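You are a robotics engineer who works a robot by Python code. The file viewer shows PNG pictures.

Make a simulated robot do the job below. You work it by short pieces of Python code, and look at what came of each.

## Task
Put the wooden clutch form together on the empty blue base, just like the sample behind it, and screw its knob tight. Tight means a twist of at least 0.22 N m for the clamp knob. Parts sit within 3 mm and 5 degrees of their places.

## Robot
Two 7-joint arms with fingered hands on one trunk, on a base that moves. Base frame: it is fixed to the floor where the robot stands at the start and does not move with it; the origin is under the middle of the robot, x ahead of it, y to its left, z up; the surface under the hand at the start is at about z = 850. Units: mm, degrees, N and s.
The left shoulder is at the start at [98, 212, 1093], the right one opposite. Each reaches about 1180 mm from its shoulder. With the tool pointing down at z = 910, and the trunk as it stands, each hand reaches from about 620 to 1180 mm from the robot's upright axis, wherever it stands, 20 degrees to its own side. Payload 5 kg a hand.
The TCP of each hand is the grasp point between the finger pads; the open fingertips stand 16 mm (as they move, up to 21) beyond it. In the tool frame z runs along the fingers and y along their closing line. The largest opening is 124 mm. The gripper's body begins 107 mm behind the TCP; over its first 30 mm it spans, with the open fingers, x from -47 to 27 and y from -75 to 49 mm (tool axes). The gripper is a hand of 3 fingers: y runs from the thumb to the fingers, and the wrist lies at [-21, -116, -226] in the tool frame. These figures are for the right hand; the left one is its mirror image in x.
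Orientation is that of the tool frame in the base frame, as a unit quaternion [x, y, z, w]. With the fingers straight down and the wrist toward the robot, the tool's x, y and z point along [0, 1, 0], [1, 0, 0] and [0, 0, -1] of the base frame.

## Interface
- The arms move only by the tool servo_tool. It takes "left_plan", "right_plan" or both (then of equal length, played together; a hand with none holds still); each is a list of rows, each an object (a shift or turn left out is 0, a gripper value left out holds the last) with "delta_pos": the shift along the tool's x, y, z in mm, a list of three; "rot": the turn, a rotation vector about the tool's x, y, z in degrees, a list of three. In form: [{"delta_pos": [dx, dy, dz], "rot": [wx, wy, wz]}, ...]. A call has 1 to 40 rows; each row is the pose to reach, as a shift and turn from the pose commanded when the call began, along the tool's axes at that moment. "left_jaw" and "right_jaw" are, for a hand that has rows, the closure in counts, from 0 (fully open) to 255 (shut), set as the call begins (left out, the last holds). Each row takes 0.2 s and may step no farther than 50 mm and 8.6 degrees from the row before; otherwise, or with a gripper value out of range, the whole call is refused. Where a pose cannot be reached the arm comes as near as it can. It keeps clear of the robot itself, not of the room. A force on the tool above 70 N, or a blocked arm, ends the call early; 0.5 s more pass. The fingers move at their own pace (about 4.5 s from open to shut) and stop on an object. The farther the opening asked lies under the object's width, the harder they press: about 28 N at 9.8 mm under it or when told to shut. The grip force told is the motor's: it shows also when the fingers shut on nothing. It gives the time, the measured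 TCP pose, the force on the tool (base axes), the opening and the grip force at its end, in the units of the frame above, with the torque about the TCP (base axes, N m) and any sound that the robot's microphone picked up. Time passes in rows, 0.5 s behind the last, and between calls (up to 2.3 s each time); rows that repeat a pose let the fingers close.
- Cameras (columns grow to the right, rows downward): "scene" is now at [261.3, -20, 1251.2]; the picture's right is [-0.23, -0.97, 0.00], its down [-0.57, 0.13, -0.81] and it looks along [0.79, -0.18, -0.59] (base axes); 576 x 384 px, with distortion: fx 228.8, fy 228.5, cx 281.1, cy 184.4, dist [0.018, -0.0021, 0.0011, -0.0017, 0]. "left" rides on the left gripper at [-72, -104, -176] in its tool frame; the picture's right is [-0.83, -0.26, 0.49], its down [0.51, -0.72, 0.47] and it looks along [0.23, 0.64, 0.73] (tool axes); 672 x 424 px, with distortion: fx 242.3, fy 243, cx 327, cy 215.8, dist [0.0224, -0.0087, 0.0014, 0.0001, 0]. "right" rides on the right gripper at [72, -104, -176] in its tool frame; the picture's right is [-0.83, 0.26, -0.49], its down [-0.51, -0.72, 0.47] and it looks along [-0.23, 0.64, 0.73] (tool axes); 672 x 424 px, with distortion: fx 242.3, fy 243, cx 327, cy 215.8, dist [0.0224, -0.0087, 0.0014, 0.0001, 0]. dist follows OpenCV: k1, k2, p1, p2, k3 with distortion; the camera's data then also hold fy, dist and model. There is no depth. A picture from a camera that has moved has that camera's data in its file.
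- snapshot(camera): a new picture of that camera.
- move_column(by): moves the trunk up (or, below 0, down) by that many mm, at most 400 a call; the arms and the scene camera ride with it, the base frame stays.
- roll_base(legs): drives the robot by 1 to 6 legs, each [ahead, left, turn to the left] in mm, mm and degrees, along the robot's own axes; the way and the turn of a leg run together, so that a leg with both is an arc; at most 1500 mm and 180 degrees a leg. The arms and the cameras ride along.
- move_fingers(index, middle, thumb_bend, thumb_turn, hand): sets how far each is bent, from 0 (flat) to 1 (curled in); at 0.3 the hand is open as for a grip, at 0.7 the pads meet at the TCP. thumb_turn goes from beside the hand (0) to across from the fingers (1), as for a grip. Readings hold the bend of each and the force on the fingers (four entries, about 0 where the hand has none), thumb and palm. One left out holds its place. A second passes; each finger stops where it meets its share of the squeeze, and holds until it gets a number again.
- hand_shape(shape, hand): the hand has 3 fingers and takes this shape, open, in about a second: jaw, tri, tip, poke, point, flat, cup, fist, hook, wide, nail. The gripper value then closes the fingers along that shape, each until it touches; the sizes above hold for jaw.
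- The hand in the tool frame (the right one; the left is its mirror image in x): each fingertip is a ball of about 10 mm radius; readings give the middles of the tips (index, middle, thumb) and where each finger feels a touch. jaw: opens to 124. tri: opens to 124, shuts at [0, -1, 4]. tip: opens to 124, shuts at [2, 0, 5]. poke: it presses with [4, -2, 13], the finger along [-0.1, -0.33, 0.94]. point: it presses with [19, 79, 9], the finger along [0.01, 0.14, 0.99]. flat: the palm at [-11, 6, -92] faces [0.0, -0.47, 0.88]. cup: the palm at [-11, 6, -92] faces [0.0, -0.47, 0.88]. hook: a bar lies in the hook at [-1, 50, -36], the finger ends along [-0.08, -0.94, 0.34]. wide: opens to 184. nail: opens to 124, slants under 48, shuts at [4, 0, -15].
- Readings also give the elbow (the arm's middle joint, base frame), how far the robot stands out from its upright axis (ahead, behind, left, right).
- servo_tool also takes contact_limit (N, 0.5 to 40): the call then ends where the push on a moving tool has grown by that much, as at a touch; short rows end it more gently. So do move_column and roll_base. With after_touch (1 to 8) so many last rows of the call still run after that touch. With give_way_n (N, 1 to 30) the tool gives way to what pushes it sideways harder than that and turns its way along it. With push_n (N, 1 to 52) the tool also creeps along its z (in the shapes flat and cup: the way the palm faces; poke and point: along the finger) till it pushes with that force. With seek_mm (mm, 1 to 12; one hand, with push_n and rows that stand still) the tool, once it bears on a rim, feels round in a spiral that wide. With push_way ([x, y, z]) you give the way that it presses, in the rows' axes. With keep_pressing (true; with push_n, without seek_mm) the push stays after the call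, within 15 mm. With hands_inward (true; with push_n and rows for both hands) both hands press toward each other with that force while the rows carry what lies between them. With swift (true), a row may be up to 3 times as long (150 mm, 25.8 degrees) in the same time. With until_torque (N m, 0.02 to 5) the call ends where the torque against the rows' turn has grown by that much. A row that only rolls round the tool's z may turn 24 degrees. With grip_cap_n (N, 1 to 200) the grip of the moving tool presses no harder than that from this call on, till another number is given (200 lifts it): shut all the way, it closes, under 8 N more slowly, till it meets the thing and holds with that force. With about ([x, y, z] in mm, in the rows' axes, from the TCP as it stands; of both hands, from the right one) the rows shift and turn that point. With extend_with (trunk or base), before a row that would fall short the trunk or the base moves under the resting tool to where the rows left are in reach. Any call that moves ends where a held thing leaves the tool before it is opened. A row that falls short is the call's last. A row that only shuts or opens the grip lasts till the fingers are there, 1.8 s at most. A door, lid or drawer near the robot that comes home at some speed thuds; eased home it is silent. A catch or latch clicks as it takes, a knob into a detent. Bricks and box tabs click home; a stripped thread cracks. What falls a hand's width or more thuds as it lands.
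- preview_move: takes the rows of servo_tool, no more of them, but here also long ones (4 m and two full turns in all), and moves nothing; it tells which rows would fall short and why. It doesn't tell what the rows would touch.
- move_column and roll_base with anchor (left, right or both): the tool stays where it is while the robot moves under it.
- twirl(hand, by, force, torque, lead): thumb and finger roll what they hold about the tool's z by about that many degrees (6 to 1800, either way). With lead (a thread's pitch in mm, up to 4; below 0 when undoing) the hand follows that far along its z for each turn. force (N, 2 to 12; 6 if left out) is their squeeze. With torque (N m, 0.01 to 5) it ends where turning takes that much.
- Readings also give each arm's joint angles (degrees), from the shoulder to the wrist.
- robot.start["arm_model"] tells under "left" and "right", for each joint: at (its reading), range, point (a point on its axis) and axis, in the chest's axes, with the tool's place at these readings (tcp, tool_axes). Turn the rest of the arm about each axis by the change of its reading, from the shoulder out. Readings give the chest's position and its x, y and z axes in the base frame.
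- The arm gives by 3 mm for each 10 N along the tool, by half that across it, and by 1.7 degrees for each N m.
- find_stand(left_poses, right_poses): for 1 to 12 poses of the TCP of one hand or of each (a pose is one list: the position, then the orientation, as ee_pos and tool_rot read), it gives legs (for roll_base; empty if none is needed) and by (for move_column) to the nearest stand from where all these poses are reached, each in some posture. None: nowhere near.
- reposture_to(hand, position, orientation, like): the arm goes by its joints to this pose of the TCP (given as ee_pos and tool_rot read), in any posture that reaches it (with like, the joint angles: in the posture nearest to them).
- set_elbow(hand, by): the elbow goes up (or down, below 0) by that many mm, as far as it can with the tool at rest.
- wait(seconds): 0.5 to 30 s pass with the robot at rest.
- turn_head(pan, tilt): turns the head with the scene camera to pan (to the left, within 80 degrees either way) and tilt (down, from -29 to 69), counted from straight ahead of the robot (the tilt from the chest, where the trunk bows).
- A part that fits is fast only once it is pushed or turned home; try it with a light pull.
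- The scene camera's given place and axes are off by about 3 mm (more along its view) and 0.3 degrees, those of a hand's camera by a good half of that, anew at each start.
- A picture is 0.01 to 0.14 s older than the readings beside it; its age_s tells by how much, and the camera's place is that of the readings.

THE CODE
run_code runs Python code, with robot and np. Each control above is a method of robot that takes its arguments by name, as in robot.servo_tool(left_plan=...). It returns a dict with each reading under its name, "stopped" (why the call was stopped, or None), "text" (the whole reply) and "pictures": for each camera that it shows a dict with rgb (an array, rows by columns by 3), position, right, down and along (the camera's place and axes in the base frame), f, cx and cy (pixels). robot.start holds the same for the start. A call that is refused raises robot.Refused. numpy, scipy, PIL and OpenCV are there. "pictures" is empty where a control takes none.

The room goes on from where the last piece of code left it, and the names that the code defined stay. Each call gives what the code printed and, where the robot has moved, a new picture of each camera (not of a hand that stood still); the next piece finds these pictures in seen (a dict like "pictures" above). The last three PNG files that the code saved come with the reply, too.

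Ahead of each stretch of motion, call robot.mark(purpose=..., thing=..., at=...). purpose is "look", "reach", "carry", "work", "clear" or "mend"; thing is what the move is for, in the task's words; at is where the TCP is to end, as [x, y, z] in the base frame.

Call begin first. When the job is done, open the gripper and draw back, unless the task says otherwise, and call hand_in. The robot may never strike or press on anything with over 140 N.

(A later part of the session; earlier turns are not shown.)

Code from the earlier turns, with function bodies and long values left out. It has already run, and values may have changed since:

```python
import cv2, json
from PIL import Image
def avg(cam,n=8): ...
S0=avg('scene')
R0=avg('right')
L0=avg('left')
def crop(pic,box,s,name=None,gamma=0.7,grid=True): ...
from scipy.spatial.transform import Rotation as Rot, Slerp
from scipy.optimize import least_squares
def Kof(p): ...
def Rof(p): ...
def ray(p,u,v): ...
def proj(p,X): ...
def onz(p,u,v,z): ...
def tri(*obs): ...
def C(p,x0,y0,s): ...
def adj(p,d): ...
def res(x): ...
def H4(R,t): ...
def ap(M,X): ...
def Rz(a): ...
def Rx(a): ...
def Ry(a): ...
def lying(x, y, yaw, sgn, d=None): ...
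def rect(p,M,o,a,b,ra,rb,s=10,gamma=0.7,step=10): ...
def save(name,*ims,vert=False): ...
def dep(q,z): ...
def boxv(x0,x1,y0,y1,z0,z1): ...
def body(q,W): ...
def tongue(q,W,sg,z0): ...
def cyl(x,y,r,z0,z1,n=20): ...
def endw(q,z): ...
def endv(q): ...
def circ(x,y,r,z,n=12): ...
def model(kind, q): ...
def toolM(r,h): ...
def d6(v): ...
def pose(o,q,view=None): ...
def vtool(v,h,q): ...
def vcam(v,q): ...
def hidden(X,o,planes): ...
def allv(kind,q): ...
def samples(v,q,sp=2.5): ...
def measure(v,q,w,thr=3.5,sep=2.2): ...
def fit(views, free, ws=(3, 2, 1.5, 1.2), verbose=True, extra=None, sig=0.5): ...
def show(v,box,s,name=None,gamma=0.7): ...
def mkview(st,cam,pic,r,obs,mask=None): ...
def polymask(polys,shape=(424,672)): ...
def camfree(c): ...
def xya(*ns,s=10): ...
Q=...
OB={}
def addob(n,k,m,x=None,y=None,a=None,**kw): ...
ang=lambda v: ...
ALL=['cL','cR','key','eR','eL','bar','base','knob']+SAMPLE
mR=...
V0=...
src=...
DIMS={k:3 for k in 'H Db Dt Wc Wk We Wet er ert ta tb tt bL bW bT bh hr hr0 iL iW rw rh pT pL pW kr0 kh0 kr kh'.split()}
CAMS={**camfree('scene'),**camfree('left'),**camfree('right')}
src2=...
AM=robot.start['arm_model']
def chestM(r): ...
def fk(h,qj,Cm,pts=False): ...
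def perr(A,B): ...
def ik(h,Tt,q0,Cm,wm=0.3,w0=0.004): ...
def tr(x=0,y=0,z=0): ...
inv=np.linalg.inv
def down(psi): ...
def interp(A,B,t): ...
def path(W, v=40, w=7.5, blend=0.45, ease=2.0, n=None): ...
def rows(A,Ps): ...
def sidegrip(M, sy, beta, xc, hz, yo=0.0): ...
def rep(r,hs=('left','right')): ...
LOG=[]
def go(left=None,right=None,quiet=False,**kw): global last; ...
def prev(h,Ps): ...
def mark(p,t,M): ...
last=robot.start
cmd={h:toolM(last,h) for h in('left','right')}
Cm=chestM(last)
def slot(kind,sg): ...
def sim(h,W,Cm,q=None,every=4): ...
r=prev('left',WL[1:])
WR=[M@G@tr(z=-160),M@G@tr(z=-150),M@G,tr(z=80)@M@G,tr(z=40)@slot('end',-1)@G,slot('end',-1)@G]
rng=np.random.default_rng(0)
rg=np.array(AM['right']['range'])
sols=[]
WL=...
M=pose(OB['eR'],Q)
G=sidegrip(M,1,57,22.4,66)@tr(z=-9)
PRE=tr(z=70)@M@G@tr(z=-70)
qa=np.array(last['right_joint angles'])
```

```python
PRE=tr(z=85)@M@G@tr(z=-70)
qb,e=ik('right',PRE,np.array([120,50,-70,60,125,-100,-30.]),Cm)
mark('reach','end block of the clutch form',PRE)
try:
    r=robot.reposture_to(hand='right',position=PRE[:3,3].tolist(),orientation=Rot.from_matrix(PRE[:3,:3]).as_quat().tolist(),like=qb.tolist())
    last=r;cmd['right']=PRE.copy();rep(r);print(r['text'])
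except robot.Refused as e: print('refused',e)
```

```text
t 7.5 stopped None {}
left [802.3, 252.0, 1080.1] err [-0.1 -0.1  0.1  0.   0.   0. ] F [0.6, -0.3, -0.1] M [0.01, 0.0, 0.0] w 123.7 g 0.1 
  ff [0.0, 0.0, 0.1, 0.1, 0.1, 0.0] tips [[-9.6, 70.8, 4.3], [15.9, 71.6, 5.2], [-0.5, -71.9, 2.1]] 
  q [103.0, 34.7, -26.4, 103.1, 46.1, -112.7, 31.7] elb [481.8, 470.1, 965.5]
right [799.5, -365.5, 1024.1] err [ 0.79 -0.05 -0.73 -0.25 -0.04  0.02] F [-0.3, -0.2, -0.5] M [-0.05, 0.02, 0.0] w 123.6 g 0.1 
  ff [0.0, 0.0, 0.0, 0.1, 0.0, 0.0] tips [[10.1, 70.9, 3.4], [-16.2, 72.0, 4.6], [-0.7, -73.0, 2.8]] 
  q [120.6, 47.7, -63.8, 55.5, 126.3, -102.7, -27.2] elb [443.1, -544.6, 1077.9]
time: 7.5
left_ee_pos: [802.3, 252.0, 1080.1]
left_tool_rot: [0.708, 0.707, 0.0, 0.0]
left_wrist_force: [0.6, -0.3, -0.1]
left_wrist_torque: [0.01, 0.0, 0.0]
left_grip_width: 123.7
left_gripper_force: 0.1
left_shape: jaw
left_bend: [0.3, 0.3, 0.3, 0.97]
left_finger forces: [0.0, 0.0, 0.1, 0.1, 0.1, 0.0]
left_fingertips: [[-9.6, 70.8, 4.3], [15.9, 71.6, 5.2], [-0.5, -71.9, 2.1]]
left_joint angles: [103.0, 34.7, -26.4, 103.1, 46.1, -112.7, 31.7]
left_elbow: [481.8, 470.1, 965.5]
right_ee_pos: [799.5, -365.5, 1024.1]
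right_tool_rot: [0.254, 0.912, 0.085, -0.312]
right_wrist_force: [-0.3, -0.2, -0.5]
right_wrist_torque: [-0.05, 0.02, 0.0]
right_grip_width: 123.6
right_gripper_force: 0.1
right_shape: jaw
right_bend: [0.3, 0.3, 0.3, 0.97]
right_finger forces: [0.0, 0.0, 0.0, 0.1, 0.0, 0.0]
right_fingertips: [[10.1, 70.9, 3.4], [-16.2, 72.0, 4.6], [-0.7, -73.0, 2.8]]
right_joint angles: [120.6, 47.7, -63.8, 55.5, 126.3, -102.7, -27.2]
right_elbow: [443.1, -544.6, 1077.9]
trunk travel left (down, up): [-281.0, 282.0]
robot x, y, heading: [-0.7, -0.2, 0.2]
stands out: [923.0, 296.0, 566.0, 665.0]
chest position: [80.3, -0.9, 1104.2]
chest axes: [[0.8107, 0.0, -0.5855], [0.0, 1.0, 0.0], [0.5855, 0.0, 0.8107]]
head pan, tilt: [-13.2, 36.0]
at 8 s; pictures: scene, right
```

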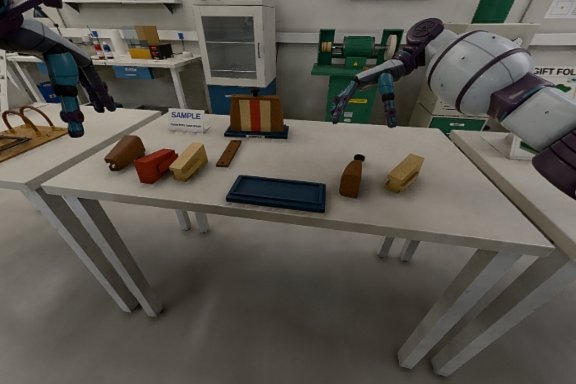

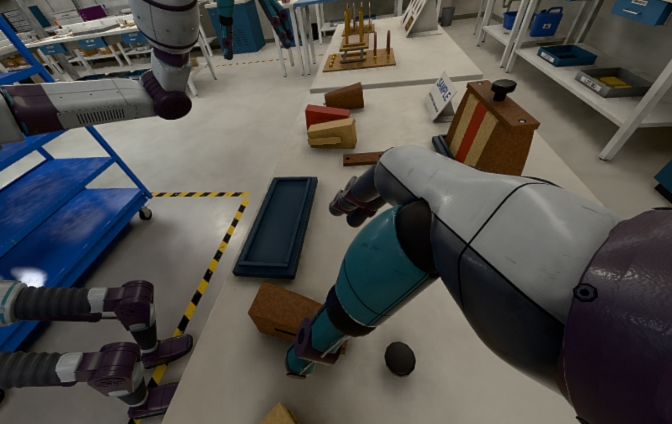

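```python
src=src.replace("def body(q,W): return np.array([[x,s*dep(q,z)/2,z] for x in(-W/2,W/2) for s in(-1,1) for z in(0,q['H'])],float)",
"def body(q,W,a=0,b=0): return np.array([[x+(z==0)*e,s*dep(q,z)/2,z] for x,e in((-W/2,a),(W/2,b)) for s in(-1,1) for z in(0,q['H'])],float)")
src=src.replace("[body(q,W),tongue(q,W,1,q['tz'])]","[body(q,W,-q['wc']),tongue(q,W,1,q['tz'])]").replace("[body(q,W),tongue(q,W,1,q['tz']),","[body(q,W,q['wk'],-q['wk']),tongue(q,W,1,q['tz']),")
exec(src);Q['wk']=0.;Q['wc']=0.;DIMS['wk']=2;DIMS['wc']=2
def noise(st,h,p=.4,a=.08): return {'%s.%s%d'%(st,h[0],i):(0,p if i<3 else a) for i in range(6)}
R1=avg('right');V1=[mkview('v1','right',R1,last,ALL,mR)]
print(R1['position'],ap(inv(toolM(last,'right')),R1['position']),ap(inv(toolM(robot.start,'right')),R0['position']),ap(inv(toolM(robot.start,'left')),L0['position']))
fit(V0+V1,{**DIMS,**CAMS,'zt':(850,3),**xya('cL','cR','key','eR','eL','bar','base','sb'),'knob.x':5,'knob.y':5,**noise('v1','r'),**noise('v0','r'),**noise('v0','l')},ws=(2.5,1.5,1.2))
show(V1[0],(220,160,430,424),5,'a.png');crop(R1,(290,65,550,185),6,'b.png');
```

```text
[ 789.8 -481.5 1208.1] [  71.58 -105.01 -176.79] [  72.2 -103.3 -176.2] [ -70.85 -103.5  -177.1 ]
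{'v0s:cL': (56, 0.11), 'v0s:cR': (53, 0.09), 'v0s:key': (41, 0.15), 'v0s:eR': (43, 0.11), 'v0s:eL': (39, 0.1), 'v0s:bar': (15, 0.13), 'v0s:base': (113, 0.18), 'v0s:knob': (7, 0.17), 'v0s:sb': (85, 0.25), 'v0s:sk': (24, 0.07), 'v0s:sc1': (24, 0.06), 'v0s:sc2': (23, 0.09), 'v0s:se1': (19, 0.12), 'v0s:se2': (17, 0.07), 'v0s:sbar': (39, 0.16), 'v0r:cL': (111, 0.1), 'v0r:cR': (66, 0.11), 'v0r:key': (12, 0.19), 'v0r:eR': (101, 0.18), 'v0r:bar': (76, 0.09), 'v0r:base': (381, 0.15), 'v0r:knob': (16, 0.06), 'v0r:sb': (76, 0.21), 'v0r:sk': (28, 0.08), 'v0r:sc1': (28, 0.1), 'v0r:sc2': (28, 0.08), 'v0r:se1': (27, 0.14), 'v0r:se2': (23, 0.08), 'v0r:sbar': (39, 0.1), 'v0r:skn': (25, 0.12), 'v0l:cL': (72, 0.13), 'v0l:key': (119, 0.34), 'v0l:eL': (31, 0.33), 'v0l:bar': (81, 0.12), 'v0l:base': (179, 0.13), 'v0l:sb': (89, 0.24), 'v0l:sk': (39, 0.09), 'v0l:sc1': (31, 0.15), 'v0l:sc2': (35, 0.13), 'v0l:se1': (21, 0.13), 'v0l:se2': (29, 0.11), 'v0l:sbar': (33, 0.22), 'v1r:cL': (84, 0.11), 'v1r:cR': (1, 0.82), 'v1r:key': (44, 0.1), 'v1r:eR': (84, 0.43), 'v1r:eL': (36, 0.18), 'v1r:bar': (27, 0.08), 'v1r:base': (286, 0.19), 'v1r:sb': (15, 0.14), 'v1r:sk': (28, 0.08), 'v1r:sc1': (23, 0.07), 'v1r:sc2': (33, 0.08), 'v1r:se1': (23, 0.1), 'v1r:se2': (32, 0.06), 'v1r:sbar': (51, 0.1), 'v1r:skn': (35, 0.18)}
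H 126.16~0.37; Db 70.11~0.27; Dt 48.43~0.26; Wc 40.37~0.22; Wk 39.36~0.33; We 49.39~0.38; Wet 32.12~0.94; er 16.36~0.97; ert 15.51~1.42; ta 6.35~0.43; tb 8.83~0.18; tt 9.31~0.21; bL 187.91~0.74; bW 39.83~0.23; bT 9.62~0.19; bh 81.94~0.58; hr 4.41~0.40; hr0 3.77~3.00; iL 226.06~0.62; iW 75.80~0.27; rw 6.01~0.12; rh 8.49~0.22; pT 14.42~0.17; pL 258.85~0.65; pW 108.61~0.30; kr0 7.61~0.54; kh0 17.45~0.46; kr 16.95~0.31; kh 27.82~0.27; ep 2.00~0.11; gap 0.15~0.13; wk -0.28~0.29; wc -0.23~0.33; scene.0 -2.74~1.08; scene.1 1.29~1.05; scene.2 3.60~1.25; scene.3 -0.26~0.05; scene.4 -0.24~0.09; scene.5 -0.20~0.06; left.0 0.75~1.06; left.1 0.05~0.89; left.2 -1.47~0.84; left.3 -0.18~0.09; left.4 0.08~0.10; left.5 0.03~0.09; right.0 0.70~0.76; right.1 -0.44~0.94; right.2 -1.55~0.92; right.3 0.11~0.06; right.4 -0.06~0.08; right.5 0.15~0.08; zt 848.63~1.10; cL.x 988.57~1.04; cL.y 92.39~0.96; cL.a 150.42~0.21; cR.x 756.43~1.06; cR.y -543.59~1.24; cR.a 118.37~0.34; key.x 892.74~1.01; key.y 245.24~1.17; key.a -26.00~0.27; eR.x 689.15~0.72; eR.y -325.62~0.75; eR.a -31.18~0.26; eL.x 1104.60~1.51; eL.y 339.91~1.58; eL.a 166.55~0.49; bar.x 1022.84~1.09; bar.y -0.24~0.88; bar.a -18.40~0.15; base.x 751.72~0.64; base.y -118.66~0.58; base.a -113.17~0.10; sb.x 1186.10~1.35; sb.y -124.50~0.99; sb.a -107.56~0.12; knob.x 853.96~1.07; knob.y -418.09~1.11; v1.r0 0.01~0.38; v1.r1 0.02~0.36; v1.r2 -0.10~0.37; v1.r3 -0.04~0.06; v1.r4 0.02~0.06; v1.r5 0.01~0.06; v0.r0 -0.03~0.38; v0.r1 -0.02~0.36; v0.r2 0.01~0.37; v0.r3 0.02~0.06; v0.r4 0.03~0.06; v0.r5 -0.00~0.06; v0.l0 -0.07~0.39; v0.l1 -0.06~0.39; v0.l2 -0.01~0.39; v0.l3 0.04~0.07; v0.l4 0.01~0.07; v0.l5 -0.01~0.07
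at 8 s; pictures: a.png, b.png
```

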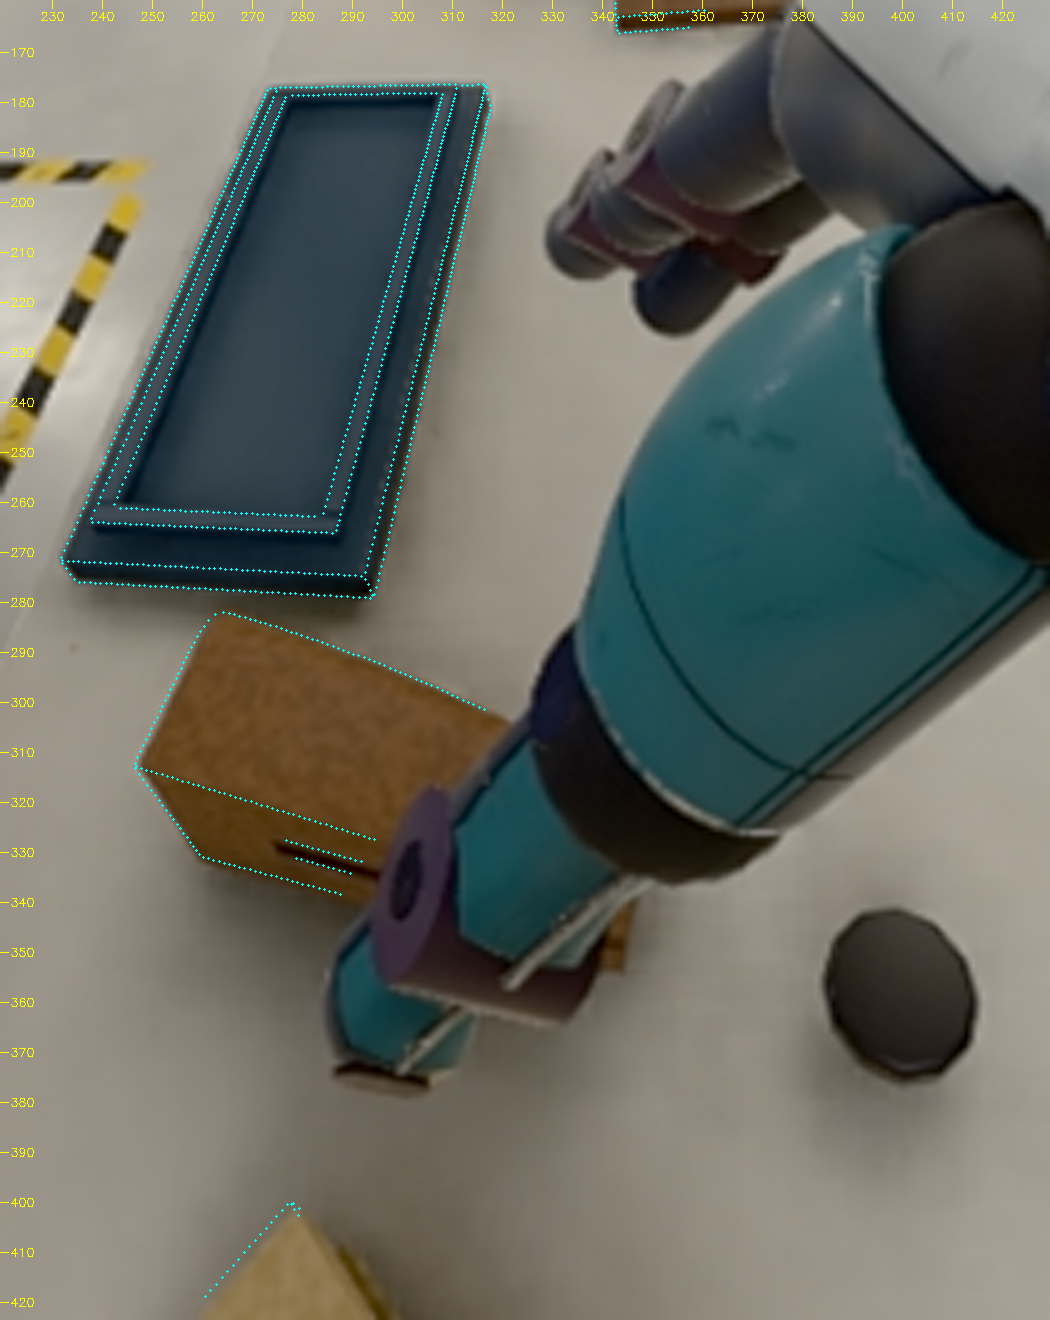

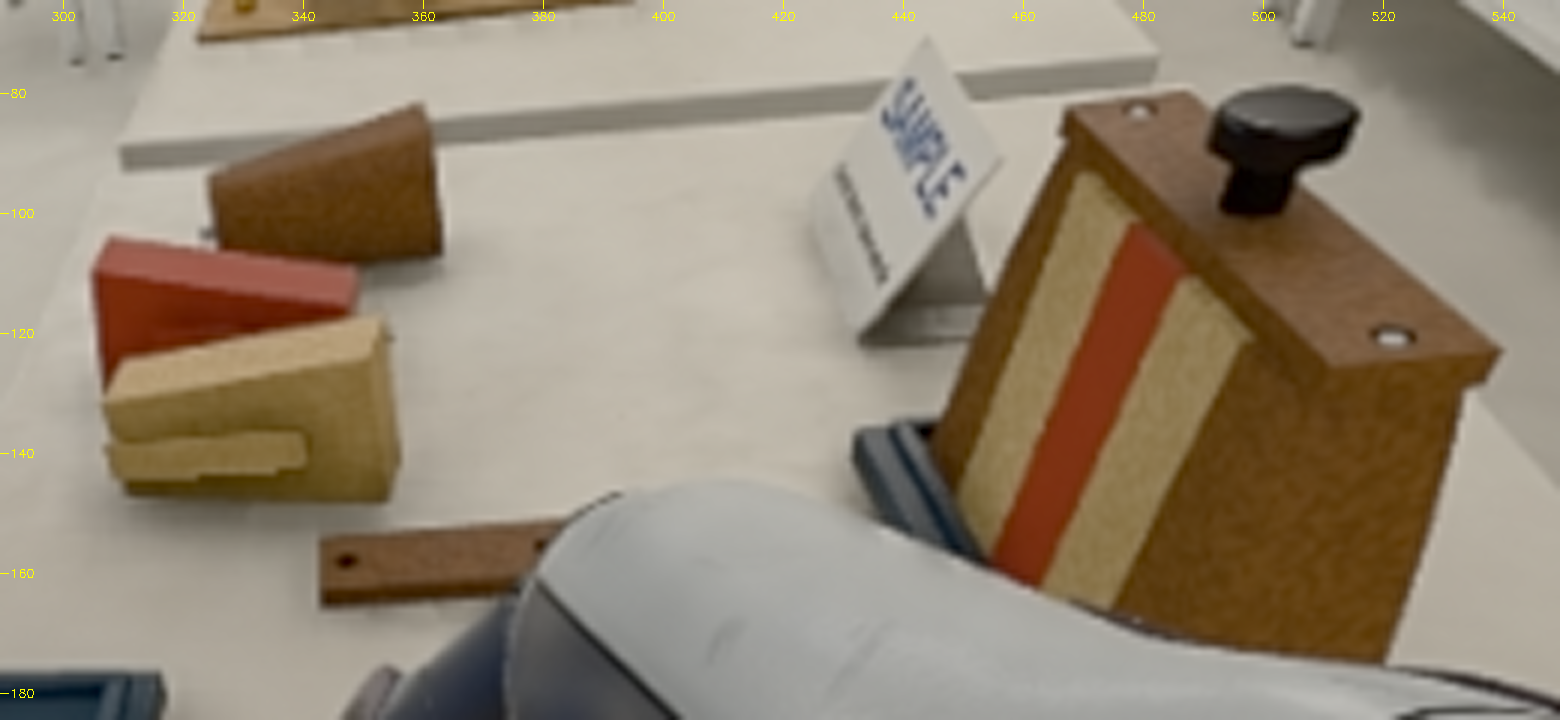

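```python
S1=avg('scene',4);d=np.abs(S1['rgb']-S0['rgb']).max(2);print('change at cR',d[150:195,380:428].max())
M=pose(OB['eR'],Q);GeR=sidegrip(M,1,57,23.0,66,0)@tr(x=1,z=-10)
mark('reach','end block of the clutch form',M@GeR)
r=go(right=path([cmd['right'],tr(z=15)@M@GeR@tr(z=-40),M@GeR],v=22),right_jaw=95)
```

```text
change at cR 29.625
t 9.7 stopped None {}
right [760.6, -342.4, 885.3] err [-1.29  0.36 -1.11 -0.19 -0.05 -0.05] F [0.2, 0.1, 0.5] M [0.02, 0.04, -0.01] w 78.2 g 0.1 
  ff [0.0, 0.0, 0.0, 0.0, 0.0, 0.1] tips [[7.8, 48.1, 4.7], [-14.7, 47.7, 5.3], [-0.2, -50.6, 3.9]] 
  q [108.0, 53.8, -64.5, 68.6, 126.8, -90.9, -30.6] elb [397.3, -577.6, 1015.5]
   {"right joints allow a turn about the tool's z of": [170.0, -40.0]}
at 10 s; pictures: scene, right
```

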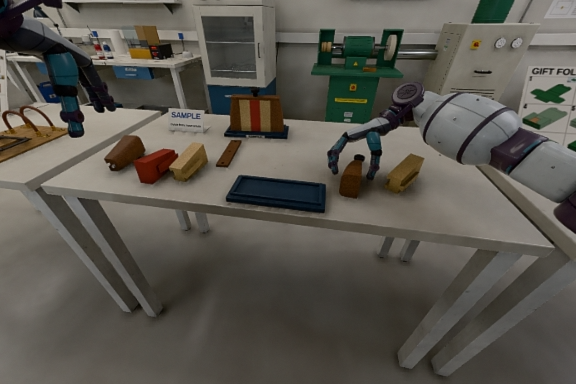

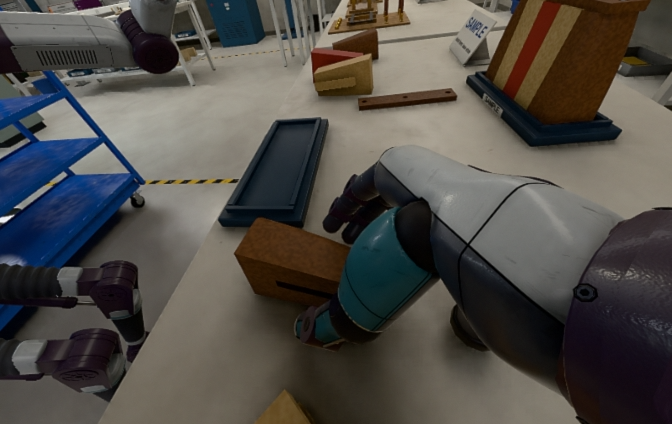

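```python
def handmask(pic,r,h,extra=()):
    body_=[(372,165),(386,143),(430,141),(470,160),(530,171),(572,184),(620,214),(672,203),(672,424),(555,424),(540,392),(460,335),(432,288),(385,335),(350,345),(333,300),(338,262),(352,235),(380,205)]
    if h=='left': body_=[(654-x if x<672 else 0,y) for x,y in body_]
    m=polymask([body_]+list(extra)).astype(np.uint8);Tt=toolM(r,h);sx=1 if h=='right' else -1
    for i,t in enumerate(r[h+'_fingertips']):
        t=np.array(t);root=np.array([t[0],40,-85.]) if i<2 else np.array([0,-52,-62.])
        mid=t+[0,(8 if i<2 else -6),-26]
        for A,B,r0,r1 in((t,mid,13,16),(mid,root,16,19)):
            for s in np.linspace(0,1,8):
                X=ap(Tt,A*(1-s)+B*s);u=proj(pic,X)[0];z=(X-pic['position'])@pic['along']
                cv2.circle(m,(int(u[0]),int(u[1])),int((r0+(r1-r0)*s+(3 if i==2 else 0))*pic['f']/z+2),1,-1)
    return m>0
def hview(st,h,obs,n=6,extra=()):
    p=avg(h,n);v=mkview(st,h,p,last,obs,handmask(p,last,h,extra));v['cmd']=cmd[h].copy()
    print(st,h,'cam in tool',ap(inv(toolM(last,h)),p['position']),'in cmd',ap(inv(cmd[h]),p['position']));return v
def shown(v,box,s,name=None,gamma=.6):
    a=show(v,box,s,None,gamma)
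    if v.get('mask') is not None:
        m=cv2.resize(v['mask'][box[1]:box[3],box[0]:box[2]].astype(np.uint8),None,fx=s,fy=s,interpolation=cv2.INTER_NEAREST)
        cv2.drawContours(a,cv2.findContours(m,cv2.RETR_LIST,cv2.CHAIN_APPROX_NONE)[0],-1,(255,0,255),1)
    if name: Image.fromarray(a).save(name)
    return a
V1[0]['mask']=handmask(R1,V1[0]['r'],'right')
V2=[hview('v2','right',ALL)]
DIMS['ga']=2
VS=V0+V1+V2
def noises(vs): 
    o={}
    for v in vs: o.update(noise(v['st'],v['cam'],.6,.1))
    return o
fit(VS,{**DIMS,**CAMS,'zt':(850,3),**xya('cL','cR','key','eR','eL','bar','base','sb'),'knob.x':5,'knob.y':5,**noises(VS)},ws=(3,1.5,1.2))
shown(V2[0],(200,100,420,424),5,'a.png');crop(V2[0]['pic'],(225,205,365,355),9,'b.png',gamma=.55)
save('c.png',crop(S0,(375,145,435,200),10),crop(S1,(375,145,435,200),10))
print(ap(inv(pose(OB['eR'],Q))@toolM(last,'right'),last['right_fingertips']))
```

```text
v2 right cam in tool [  71.7  -105.48 -176.26] in cmd [  72.7  -105.44 -174.56]
{'v0s:cL': (56, 0.12), 'v0s:cR': (53, 0.1), 'v0s:key': (40, 0.12), 'v0s:eR': (43, 0.13), 'v0s:eL': (41, 0.1), 'v0s:bar': (15, 0.12), 'v0s:base': (111, 0.25), 'v0s:knob': (6, 0.34), 'v0s:sb': (89, 0.26), 'v0s:sk': (24, 0.07), 'v0s:sc1': (24, 0.08), 'v0s:sc2': (23, 0.08), 'v0s:se1': (19, 0.11), 'v0s:se2': (17, 0.12), 'v0s:sbar': (39, 0.13), 'v0s:skn': (2, 0.48), 'v0r:cL': (110, 0.16), 'v0r:cR': (66, 0.16), 'v0r:key': (12, 0.14), 'v0r:eR': (103, 0.23), 'v0r:bar': (76, 0.08), 'v0r:base': (382, 0.14), 'v0r:knob': (16, 0.32), 'v0r:sb': (75, 0.25), 'v0r:sk': (28, 0.08), 'v0r:sc1': (28, 0.1), 'v0r:sc2': (28, 0.08), 'v0r:se1': (26, 0.14), 'v0r:se2': (23, 0.09), 'v0r:sbar': (39, 0.08), 'v0r:skn': (24, 0.12), 'v0l:cL': (73, 0.12), 'v0l:key': (121, 0.31), 'v0l:eL': (31, 0.33), 'v0l:bar': (87, 0.12), 'v0l:base':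 (174, 0.16), 'v0l:sb': (81, 0.27), 'v0l:sk': (40, 0.12), 'v0l:sc1': (31, 0.12), 'v0l:sc2': (35, 0.11), 'v0l:se1': (20, 0.11), 'v0l:se2': (29, 0.13), 'v0l:sbar': (30, 0.2), 'v1r:cL': (79, 0.09), 'v1r:cR': (17, 0.68), 'v1r:key': (43, 0.07), 'v1r:eR': (70, 0.16), 'v1r:eL': (36, 0.16), 'v1r:bar': (19, 0.11), 'v1r:base': (297, 0.17), 'v1r:knob': (21, 0.19), 'v1r:sb': (16, 0.2), 'v1r:sk': (33, 0.08), 'v1r:sc1': (29, 0.07), 'v1r:sc2': (34, 0.06), 'v1r:se1': (25, 0.12), 'v1r:se2': (32, 0.06), 'v1r:sbar': (50, 0.07), 'v1r:skn': (35, 0.15), 'v2r:cL': (126, 0.1), 'v2r:cR': (26, 0.13), 'v2r:key': (34, 0.1), 'v2r:eR': (139, 0.24), 'v2r:eL': (32, 0.1), 'v2r:bar': (113, 0.06), 'v2r:base': (281, 0.13), 'v2r:knob': (10, 0.15), 'v2r:sb': (155, 0.2), 'v2r:sk': (46, 0.09), 'v2r:sc1': (51, 0.09), 'v2r:sc2': (42, 0.07), 'v2r:se1': (49, 0.18), 'v2r:se2': (33, 0.06), 'v2r:sbar': (14, 0.46)}
H 125.83~0.34; Db 70.21~0.22; Dt 48.15~0.20; Wc 40.48~0.19; Wk 39.48~0.30; We 49.03~0.35; Wet 32.30~0.82; er 15.97~0.78; ert 15.01~1.24; ta 6.07~0.26; tb 8.91~0.15; tt 9.64~0.20; bL 188.15~0.64; bW 39.87~0.20; bT 9.49~0.13; bh 81.86~0.55; hr 4.47~0.40; hr0 3.77~3.00; iL 226.56~0.60; iW 76.00~0.24; rw 5.83~0.10; rh 8.29~0.15; pT 15.05~0.13; pL 258.83~0.63; pW 108.05~0.28; kr0 7.77~0.54; kh0 17.62~0.40; kr 17.53~0.15; kh 27.43~0.28; ep 1.88~0.09; gap 0.07~0.11; wk -0.22~0.26; wc -0.24~0.28; ga 4.28~0.30; scene.0 -2.25~1.19; scene.1 0.90~1.13; scene.2 3.55~1.37; scene.3 -0.23~0.10; scene.4 -0.21~0.12; scene.5 -0.19~0.11; left.0 0.75~1.06; left.1 0.10~0.93; left.2 -1.82~0.95; left.3 -0.18~0.10; left.4 0.08~0.10; left.5 0.04~0.10; right.0 0.47~0.78; right.1 -0.38~0.96; right.2 -1.68~0.92; right.3 0.06~0.06; right.4 0.00~0.08; right.5 0.12~0.08; zt 848.81~1.06; cL.x 988.00~1.06; cL.y 92.29~0.98; cL.a 150.34~0.20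; cR.x 756.36~1.03; cR.y -544.07~1.18; cR.a 117.90~0.31; key.x 892.31~1.06; key.y 244.91~1.17; key.a -25.78~0.26; eR.x 689.20~0.72; eR.y -325.53~0.76; eR.a -31.17~0.17; eL.x 1104.49~1.50; eL.y 339.19~1.55; eL.a 166.01~0.45; bar.x 1022.45~1.10; bar.y -0.35~0.91; bar.a -18.42~0.14; base.x 751.16~0.69; base.y -118.59~0.64; base.a -113.15~0.10; sb.x 1185.35~1.35; sb.y -124.49~1.03; sb.a -107.62~0.10; knob.x 854.92~0.85; knob.y -419.77~0.97; v0.s0 -0.20~0.58; v0.s1 0.08~0.58; v0.s2 0.08~0.59; v0.s3 -0.04~0.09; v0.s4 -0.03~0.09; v0.s5 -0.03~0.09; v0.r0 0.19~0.54; v0.r1 0.21~0.50; v0.r2 -0.45~0.48; v0.r3 0.03~0.07; v0.r4 0.05~0.06; v0.r5 -0.07~0.06; v0.l0 -0.16~0.57; v0.l1 -0.16~0.57; v0.l2 -0.03~0.58; v0.l3 0.06~0.09; v0.l4 0.02~0.09; v0.l5 -0.01~0.09; v1.r0 1.10~0.41; v1.r1 0.07~0.40; v1.r2 0.53~0.44; v1.r3 -0.09~0.06; v1.r4 0.04~0.06; v1.r5 0.02~0.06; v2.r0 -1.30~0.42; v2.r1 -0.30~0.40; v2.r2 -0.28~0.42; v2.r3 0.05~0.06; v2.r4 -0.05~0.06; v2.r5 0.07~0.06
[[ 70.63   7.77  60.38]
 [ 70.18  -4.91  78.98]
 [-28.09   4.34  67.42]]
at 10 s; pictures: a.png, b.png, c.png
```

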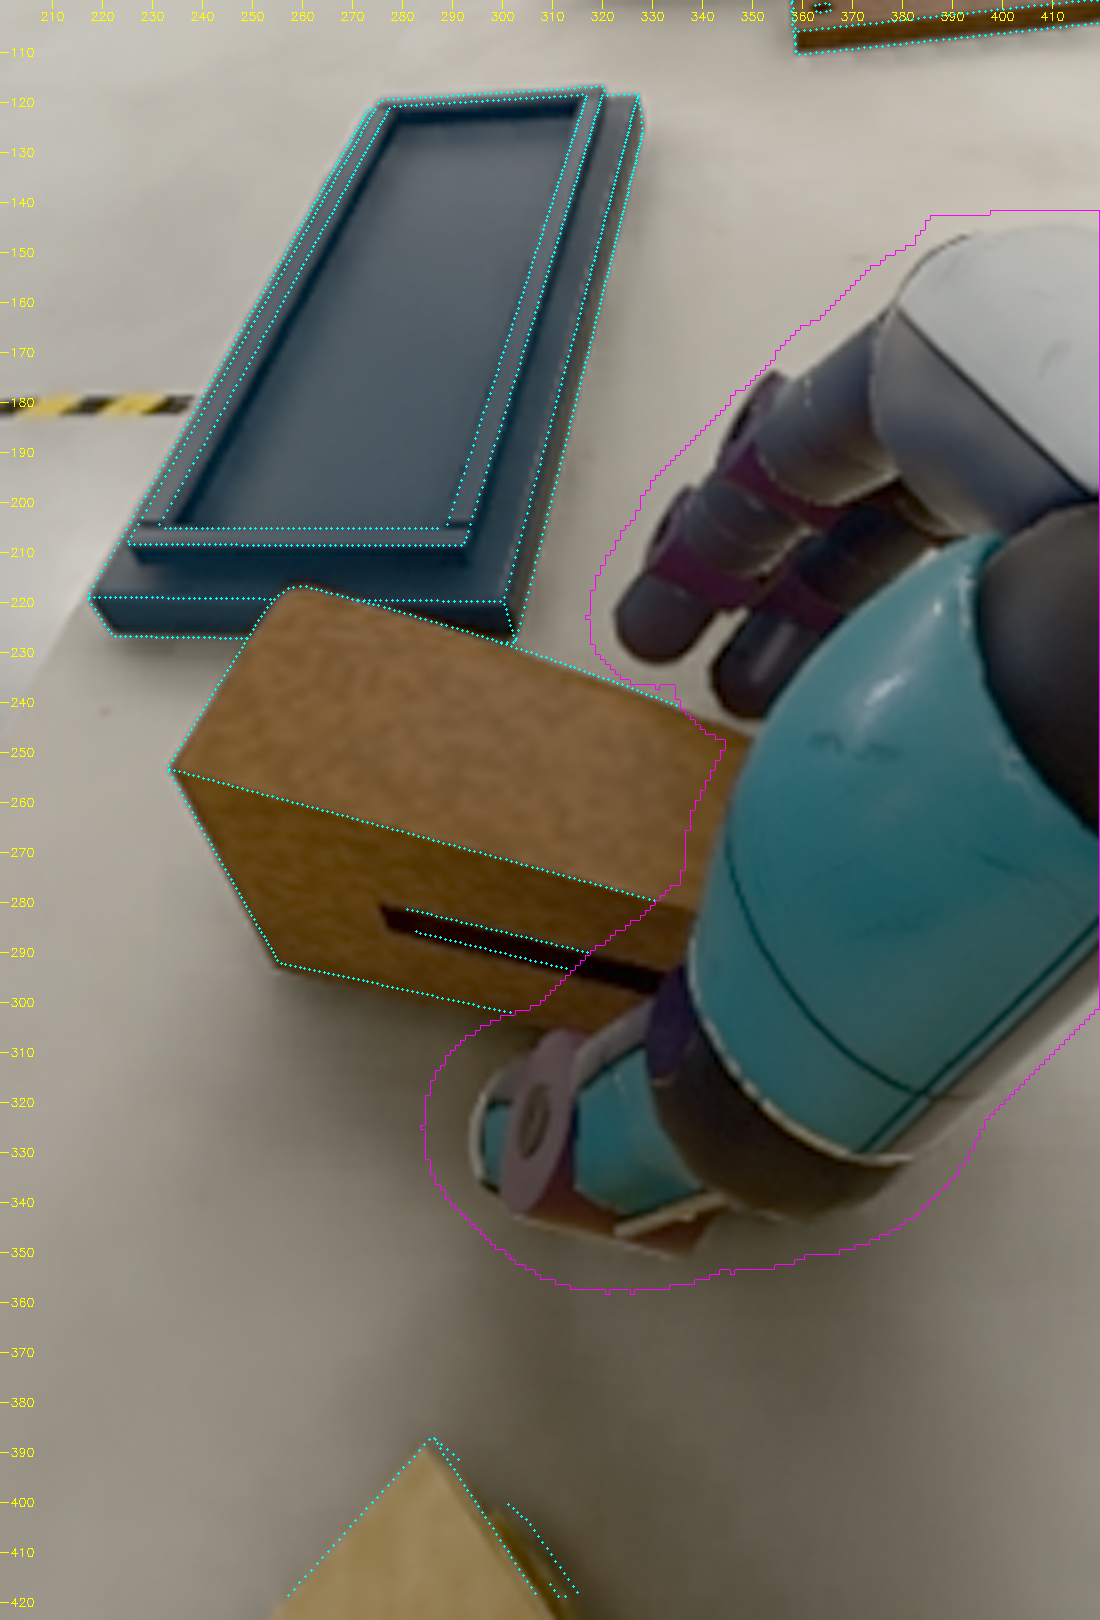

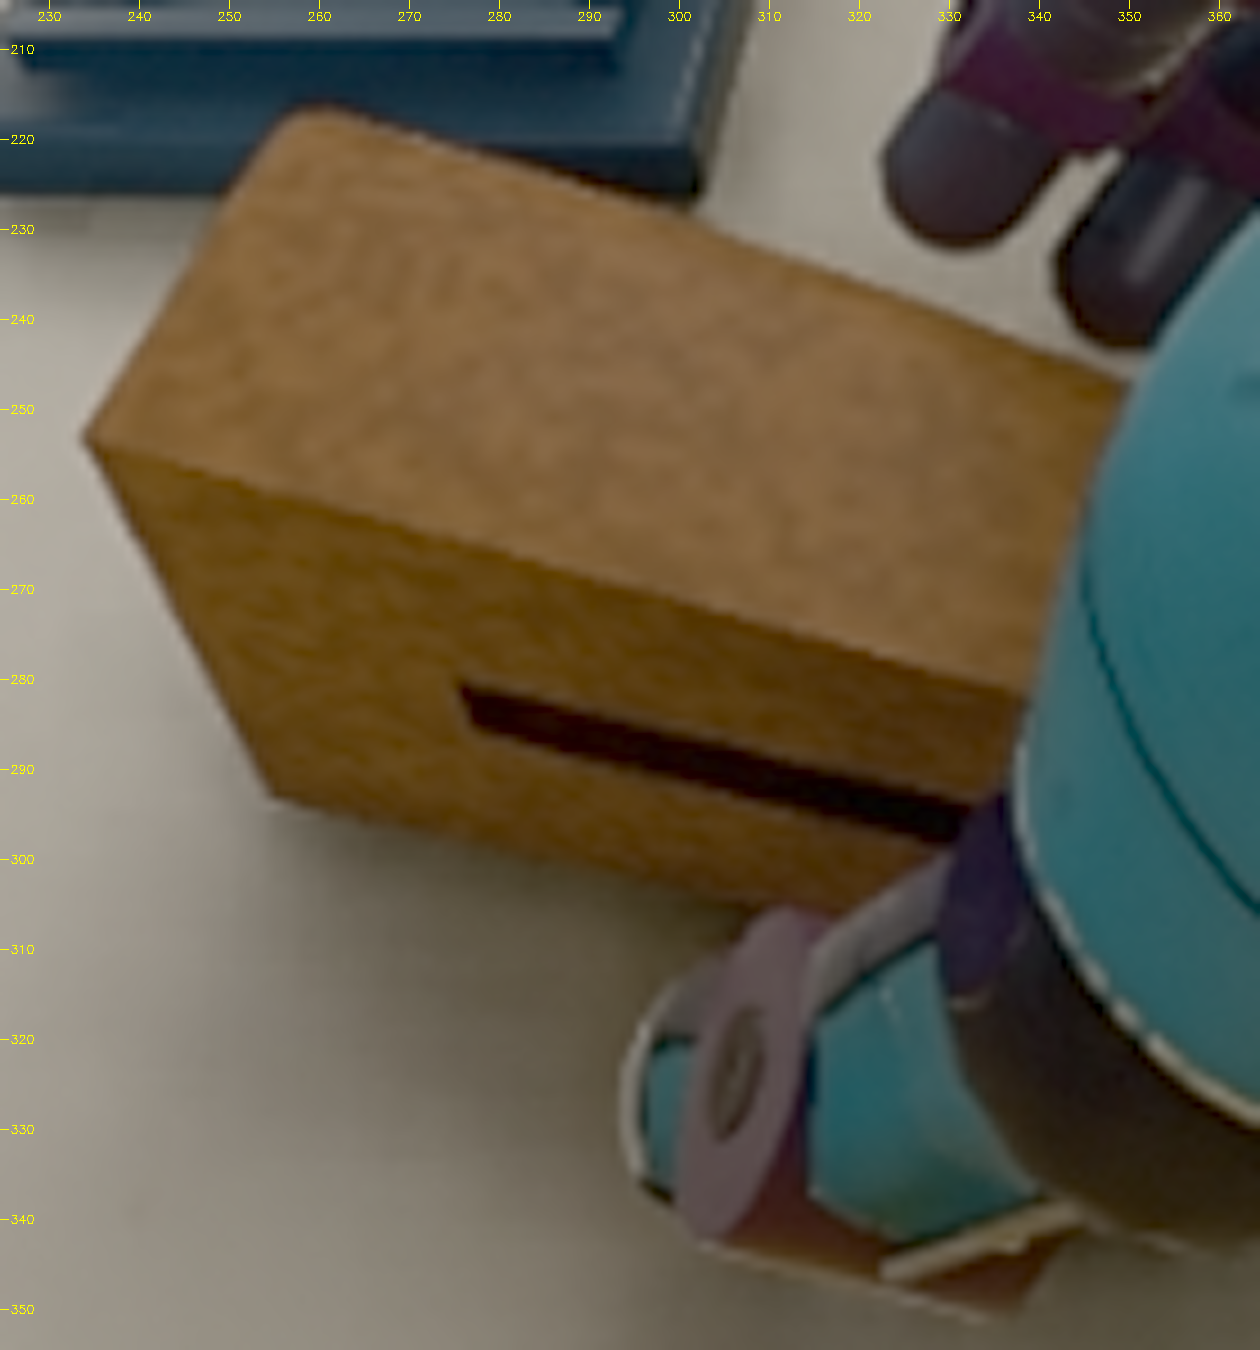

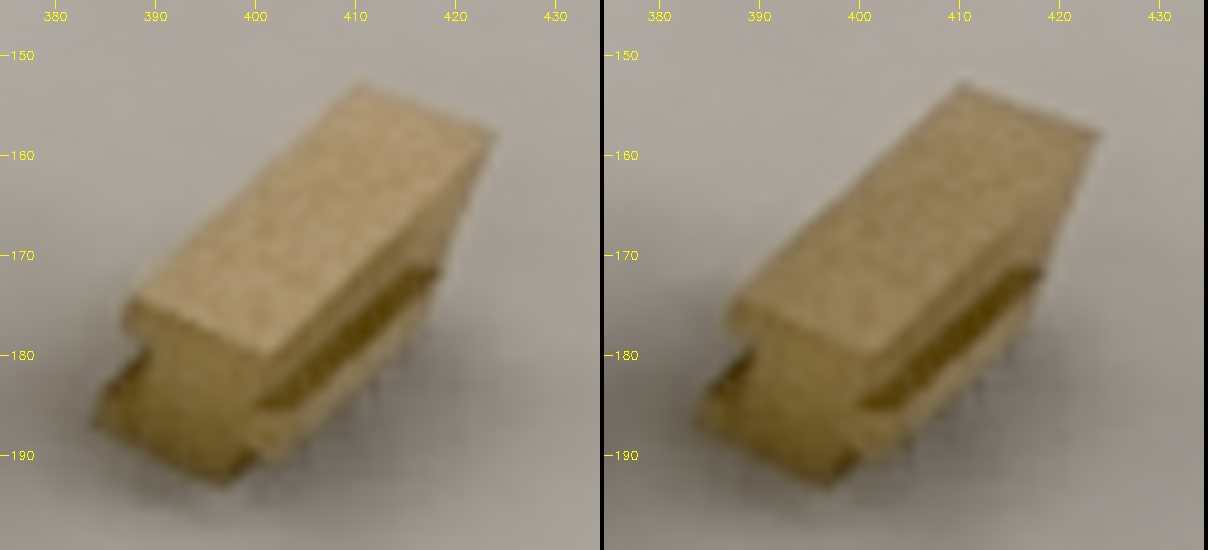

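```python
A=cmd['right'];B=A@tr(y=1.0,z=4.5)
mark('reach','end block of the clutch form',B)
r=go(right=[interp(A,B,.5),B]+[B]*6,right_jaw=255)
print(ap(inv(pose(OB['eR'],Q))@toolM(last,'right'),last['right_fingertips']))
```

```text
t 11.7 stopped None {}
right [760.6, -341.3, 884.3] err [ 0.55 -0.83  1.44 -0.19 -0.05 -0.05] F [0.2, -0.1, -0.5] M [-0.04, 0.0, 0.04] w 36.2 g 28.0 
  ff [3.0, 1.8, 0.0, 0.1, 4.8, 0.1] tips [[7.6, 26.4, 5.1], [-14.7, 24.2, 4.9], [0.1, -33.4, 3.9]] 
  q [107.6, 53.9, -64.4, 69.3, 126.7, -90.5, -30.5] elb [395.6, -577.6, 1013.0]
   {'left_mean force': [0.03, 0.18, 0.02], 'right_mean force': [0.0, 0.02, 0.3], 'right_touch': [[8.4, 18.4, 4.9], [-15.3, 16.7, 4.9], [0.1, -25.7, 2.3]], "right joints allow a turn about the tool's z of": [180.0, -40.0]}
[[49.87  6.33 59.83]
 [47.62 -5.57 78.69]
 [-9.95  3.42 66.71]]
at 12 s; pictures: scene, right
```

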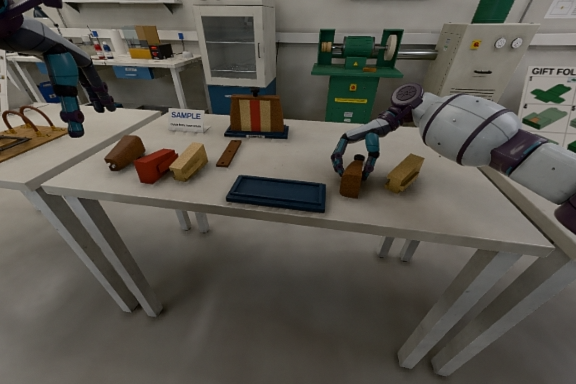

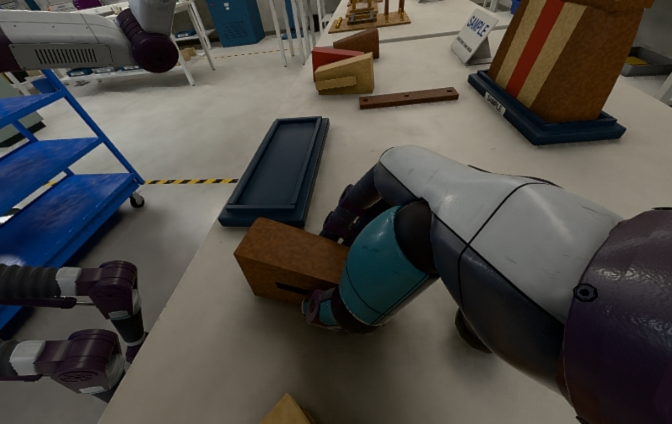

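```python
V3=[hview('v3','right',ALL)]
A=cmd['right'];B=tr(z=35)@A
mark('carry','end block of the clutch form',slot('end',-1)@inv(pose(OB['eR'],Q))@A)
r=go(right=path([A,B],v=12))
```

```text
v3 right cam in tool [  72.37 -105.31 -174.1 ] in cmd [  73.2  -105.33 -175.76]
t 13.1 stopped None {}
right [759.5, -340.4, 916.4] err [-0.55  0.07 -1.46 -0.33 -0.16  0.01] F [-0.9, 0.9, -1.6] M [0.0, -0.04, 0.04] w 32.8 g 27.9 
  ff [17.4, 9.8, 0.1, 0.0, 27.7, 0.0] tips [[9.1, 25.5, 5.1], [-16.2, 24.7, 4.5], [-1.1, -30.1, 2.2]] 
  q [109.4, 53.9, -63.1, 69.7, 126.7, -92.3, -28.0] elb [399.9, -580.2, 1023.0]
   {'right_touch': [[8.4, 18.3, 4.8], [-14.2, 18.5, 4.4], [0.0, -25.5, 0.8]], "right joints allow a turn about the tool's z of": [170.0, -40.0]}
at 13 s; pictures: scene, right
```

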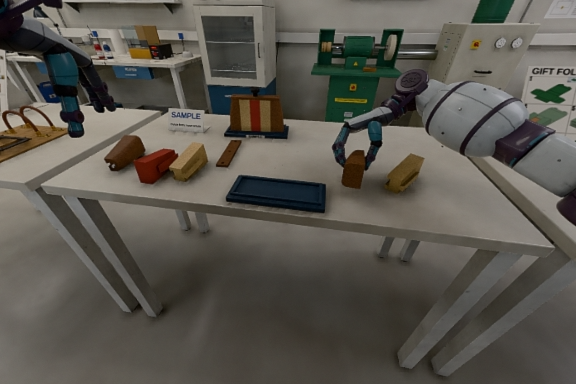

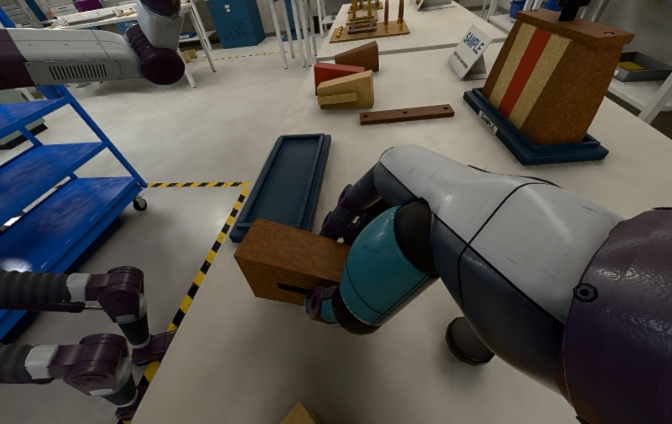

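```python
MP={'right':np.array([72,-104,-176.]),'left':np.array([-72,-104,-176.])}
MR={'right':Rot.from_matrix([v['T']['right'][:3,:3].T@Rof(v['pic']).T for v in[V0[1]]+V1+V2+V3]),'left':Rot.from_matrix([V0[2]['T']['left'][:3,:3].T@Rof(L0).T])}
print(np.degrees((MR['right']*MR['right'].mean().inv()).as_rotvec()))
MR={h:m.mean().as_matrix() for h,m in MR.items()}
def fuse(v,c=None,wc=0.7):
    h=v['cam'];p=v['pic'];p.setdefault('pos0',np.array(p['position']));R=Rof(p).T@MR[h].T
    t=(p['pos0']-R@MP[h]+np.array(v['r'][h+'_ee_pos']))/2
    if c is not None: v['d']=t-c[:3,3];t=wc*c[:3,3]+(1-wc)*t
    v['T'][h]=H4(R,t);p['position']=t+R@MP[h];return v
fuse(V0[1]);fuse(V0[2]);fuse(V1[0],PRE);fuse(V2[0],V2[0]['cmd']);fuse(V3[0],V3[0]['cmd'])
def hview(st,h,obs,n=6,extra=(),wc=.7):
    p=avg(h,n);v=mkview(st,h,p,last,obs,handmask(p,last,h,extra));v['cmd']=cmd[h].copy();fuse(v,cmd[h],wc)
    print(st,h,'read-cmd',v['d'],'rot',perr(v['T'][h],cmd[h])[3:]);return v
def views(st,cams,obs,wc=.7):
    vs=[hview(st,c,obs,wc=wc) for c in cams if c!='scene']
    if 'scene' in cams: vs.append(mkview(st,'scene',avg('scene',6),last,obs))
    for a in vs:
        if a['cam']!='scene':
            for b in vs: b['T'][a['cam']]=a['T'][a['cam']]
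    return vs
def held(n,kind,h,M):
    addob(n,kind,'held',h=h,M=M.copy())
    for i in range(6): Q['%s.%d'%(n,i)]=0.
def f6(n,p=3,a=3): return {'%s.%d'%(n,i):(p if i<3 else a) for i in range(6)}
def inhand(n): return d6([Q['%s.%d'%(n,i)] for i in range(6)])@OB[n]['M']
held('h1','end','right',inv(V3[0]['T']['right'])@pose(OB['eR'],Q))
WORLD=[n for n in ALL if n!='eR']
V4=views('v4',['right'],WORLD+['h1'])
fit(V4,{**f6('h1'),**noises(V4)})
shown(V4[0],(200,120,400,350),5,'a.png')
Tg=slot('end',-1)@inv(inhand('h1'));print(Tg)
A=cmd['right'];mid=tr(z=50)@interp(A,Tg,.45)
Pth=path([A,mid,tr(z=55)@Tg,tr(z=22)@Tg],v=32,w=7)
print(len(Pth),[round(ap(p@inhand('h1'),endv(Q))[:,2].min()) for p in Pth]);prev('right',Pth);
```

```text
[[ 0.03  0.05  0.08]
 [-0.   -0.02  0.05]
 [-0.01  0.02 -0.06]
 [-0.01 -0.05 -0.07]]
v4 right read-cmd [-0.49 -0.61 -0.69] rot [-0.25 -0.22 -0.09]
{'v4r:cL': (122, 0.12), 'v4r:cR': (11, 0.06), 'v4r:key': (40, 0.14), 'v4r:eL': (33, 0.1), 'v4r:bar': (112, 0.09), 'v4r:base': (226, 0.16), 'v4r:knob': (34, 0.4), 'v4r:sb': (161, 0.2), 'v4r:sk': (47, 0.1), 'v4r:sc1': (49, 0.11), 'v4r:sc2': (45, 0.07), 'v4r:se1': (47, 0.18), 'v4r:se2': (36, 0.06), 'v4r:sbar': (56, 0.35), 'v4r:skn': (18, 0.3), 'v4r:h1': (118, 0.06)}
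h1.0 0.60~0.15; h1.1 -0.38~0.27; h1.2 -1.91~0.57; h1.3 1.82~0.13; h1.4 -0.07~0.36; h1.5 -0.46~0.24; v4.r0 -1.28~0.10; v4.r1 -0.66~0.09; v4.r2 1.23~0.18; v4.r3 0.12~0.02; v4.r4 0.11~0.02; v4.r5 0.02~0.02
[[ -0.49   0.37   0.78 781.21]
 [  0.22   0.93  -0.3  -39.7 ]
 [ -0.84   0.02  -0.54 931.55]
 [  0.     0.     0.     1.  ]]
17 [886, 886, 888, 890, 892, 894, 896, 898, 899, 900, 902, 904, 908, 912, 915, 894, 886]
every row is in reach
right fingertips at the last pose, as now bent (base frame): [[790.0, -16.0, 944.0], [802.0, -22.0, 965.0], [772.0, -70.0, 952.0]]
at 13 s; pictures: scene, a.png
```

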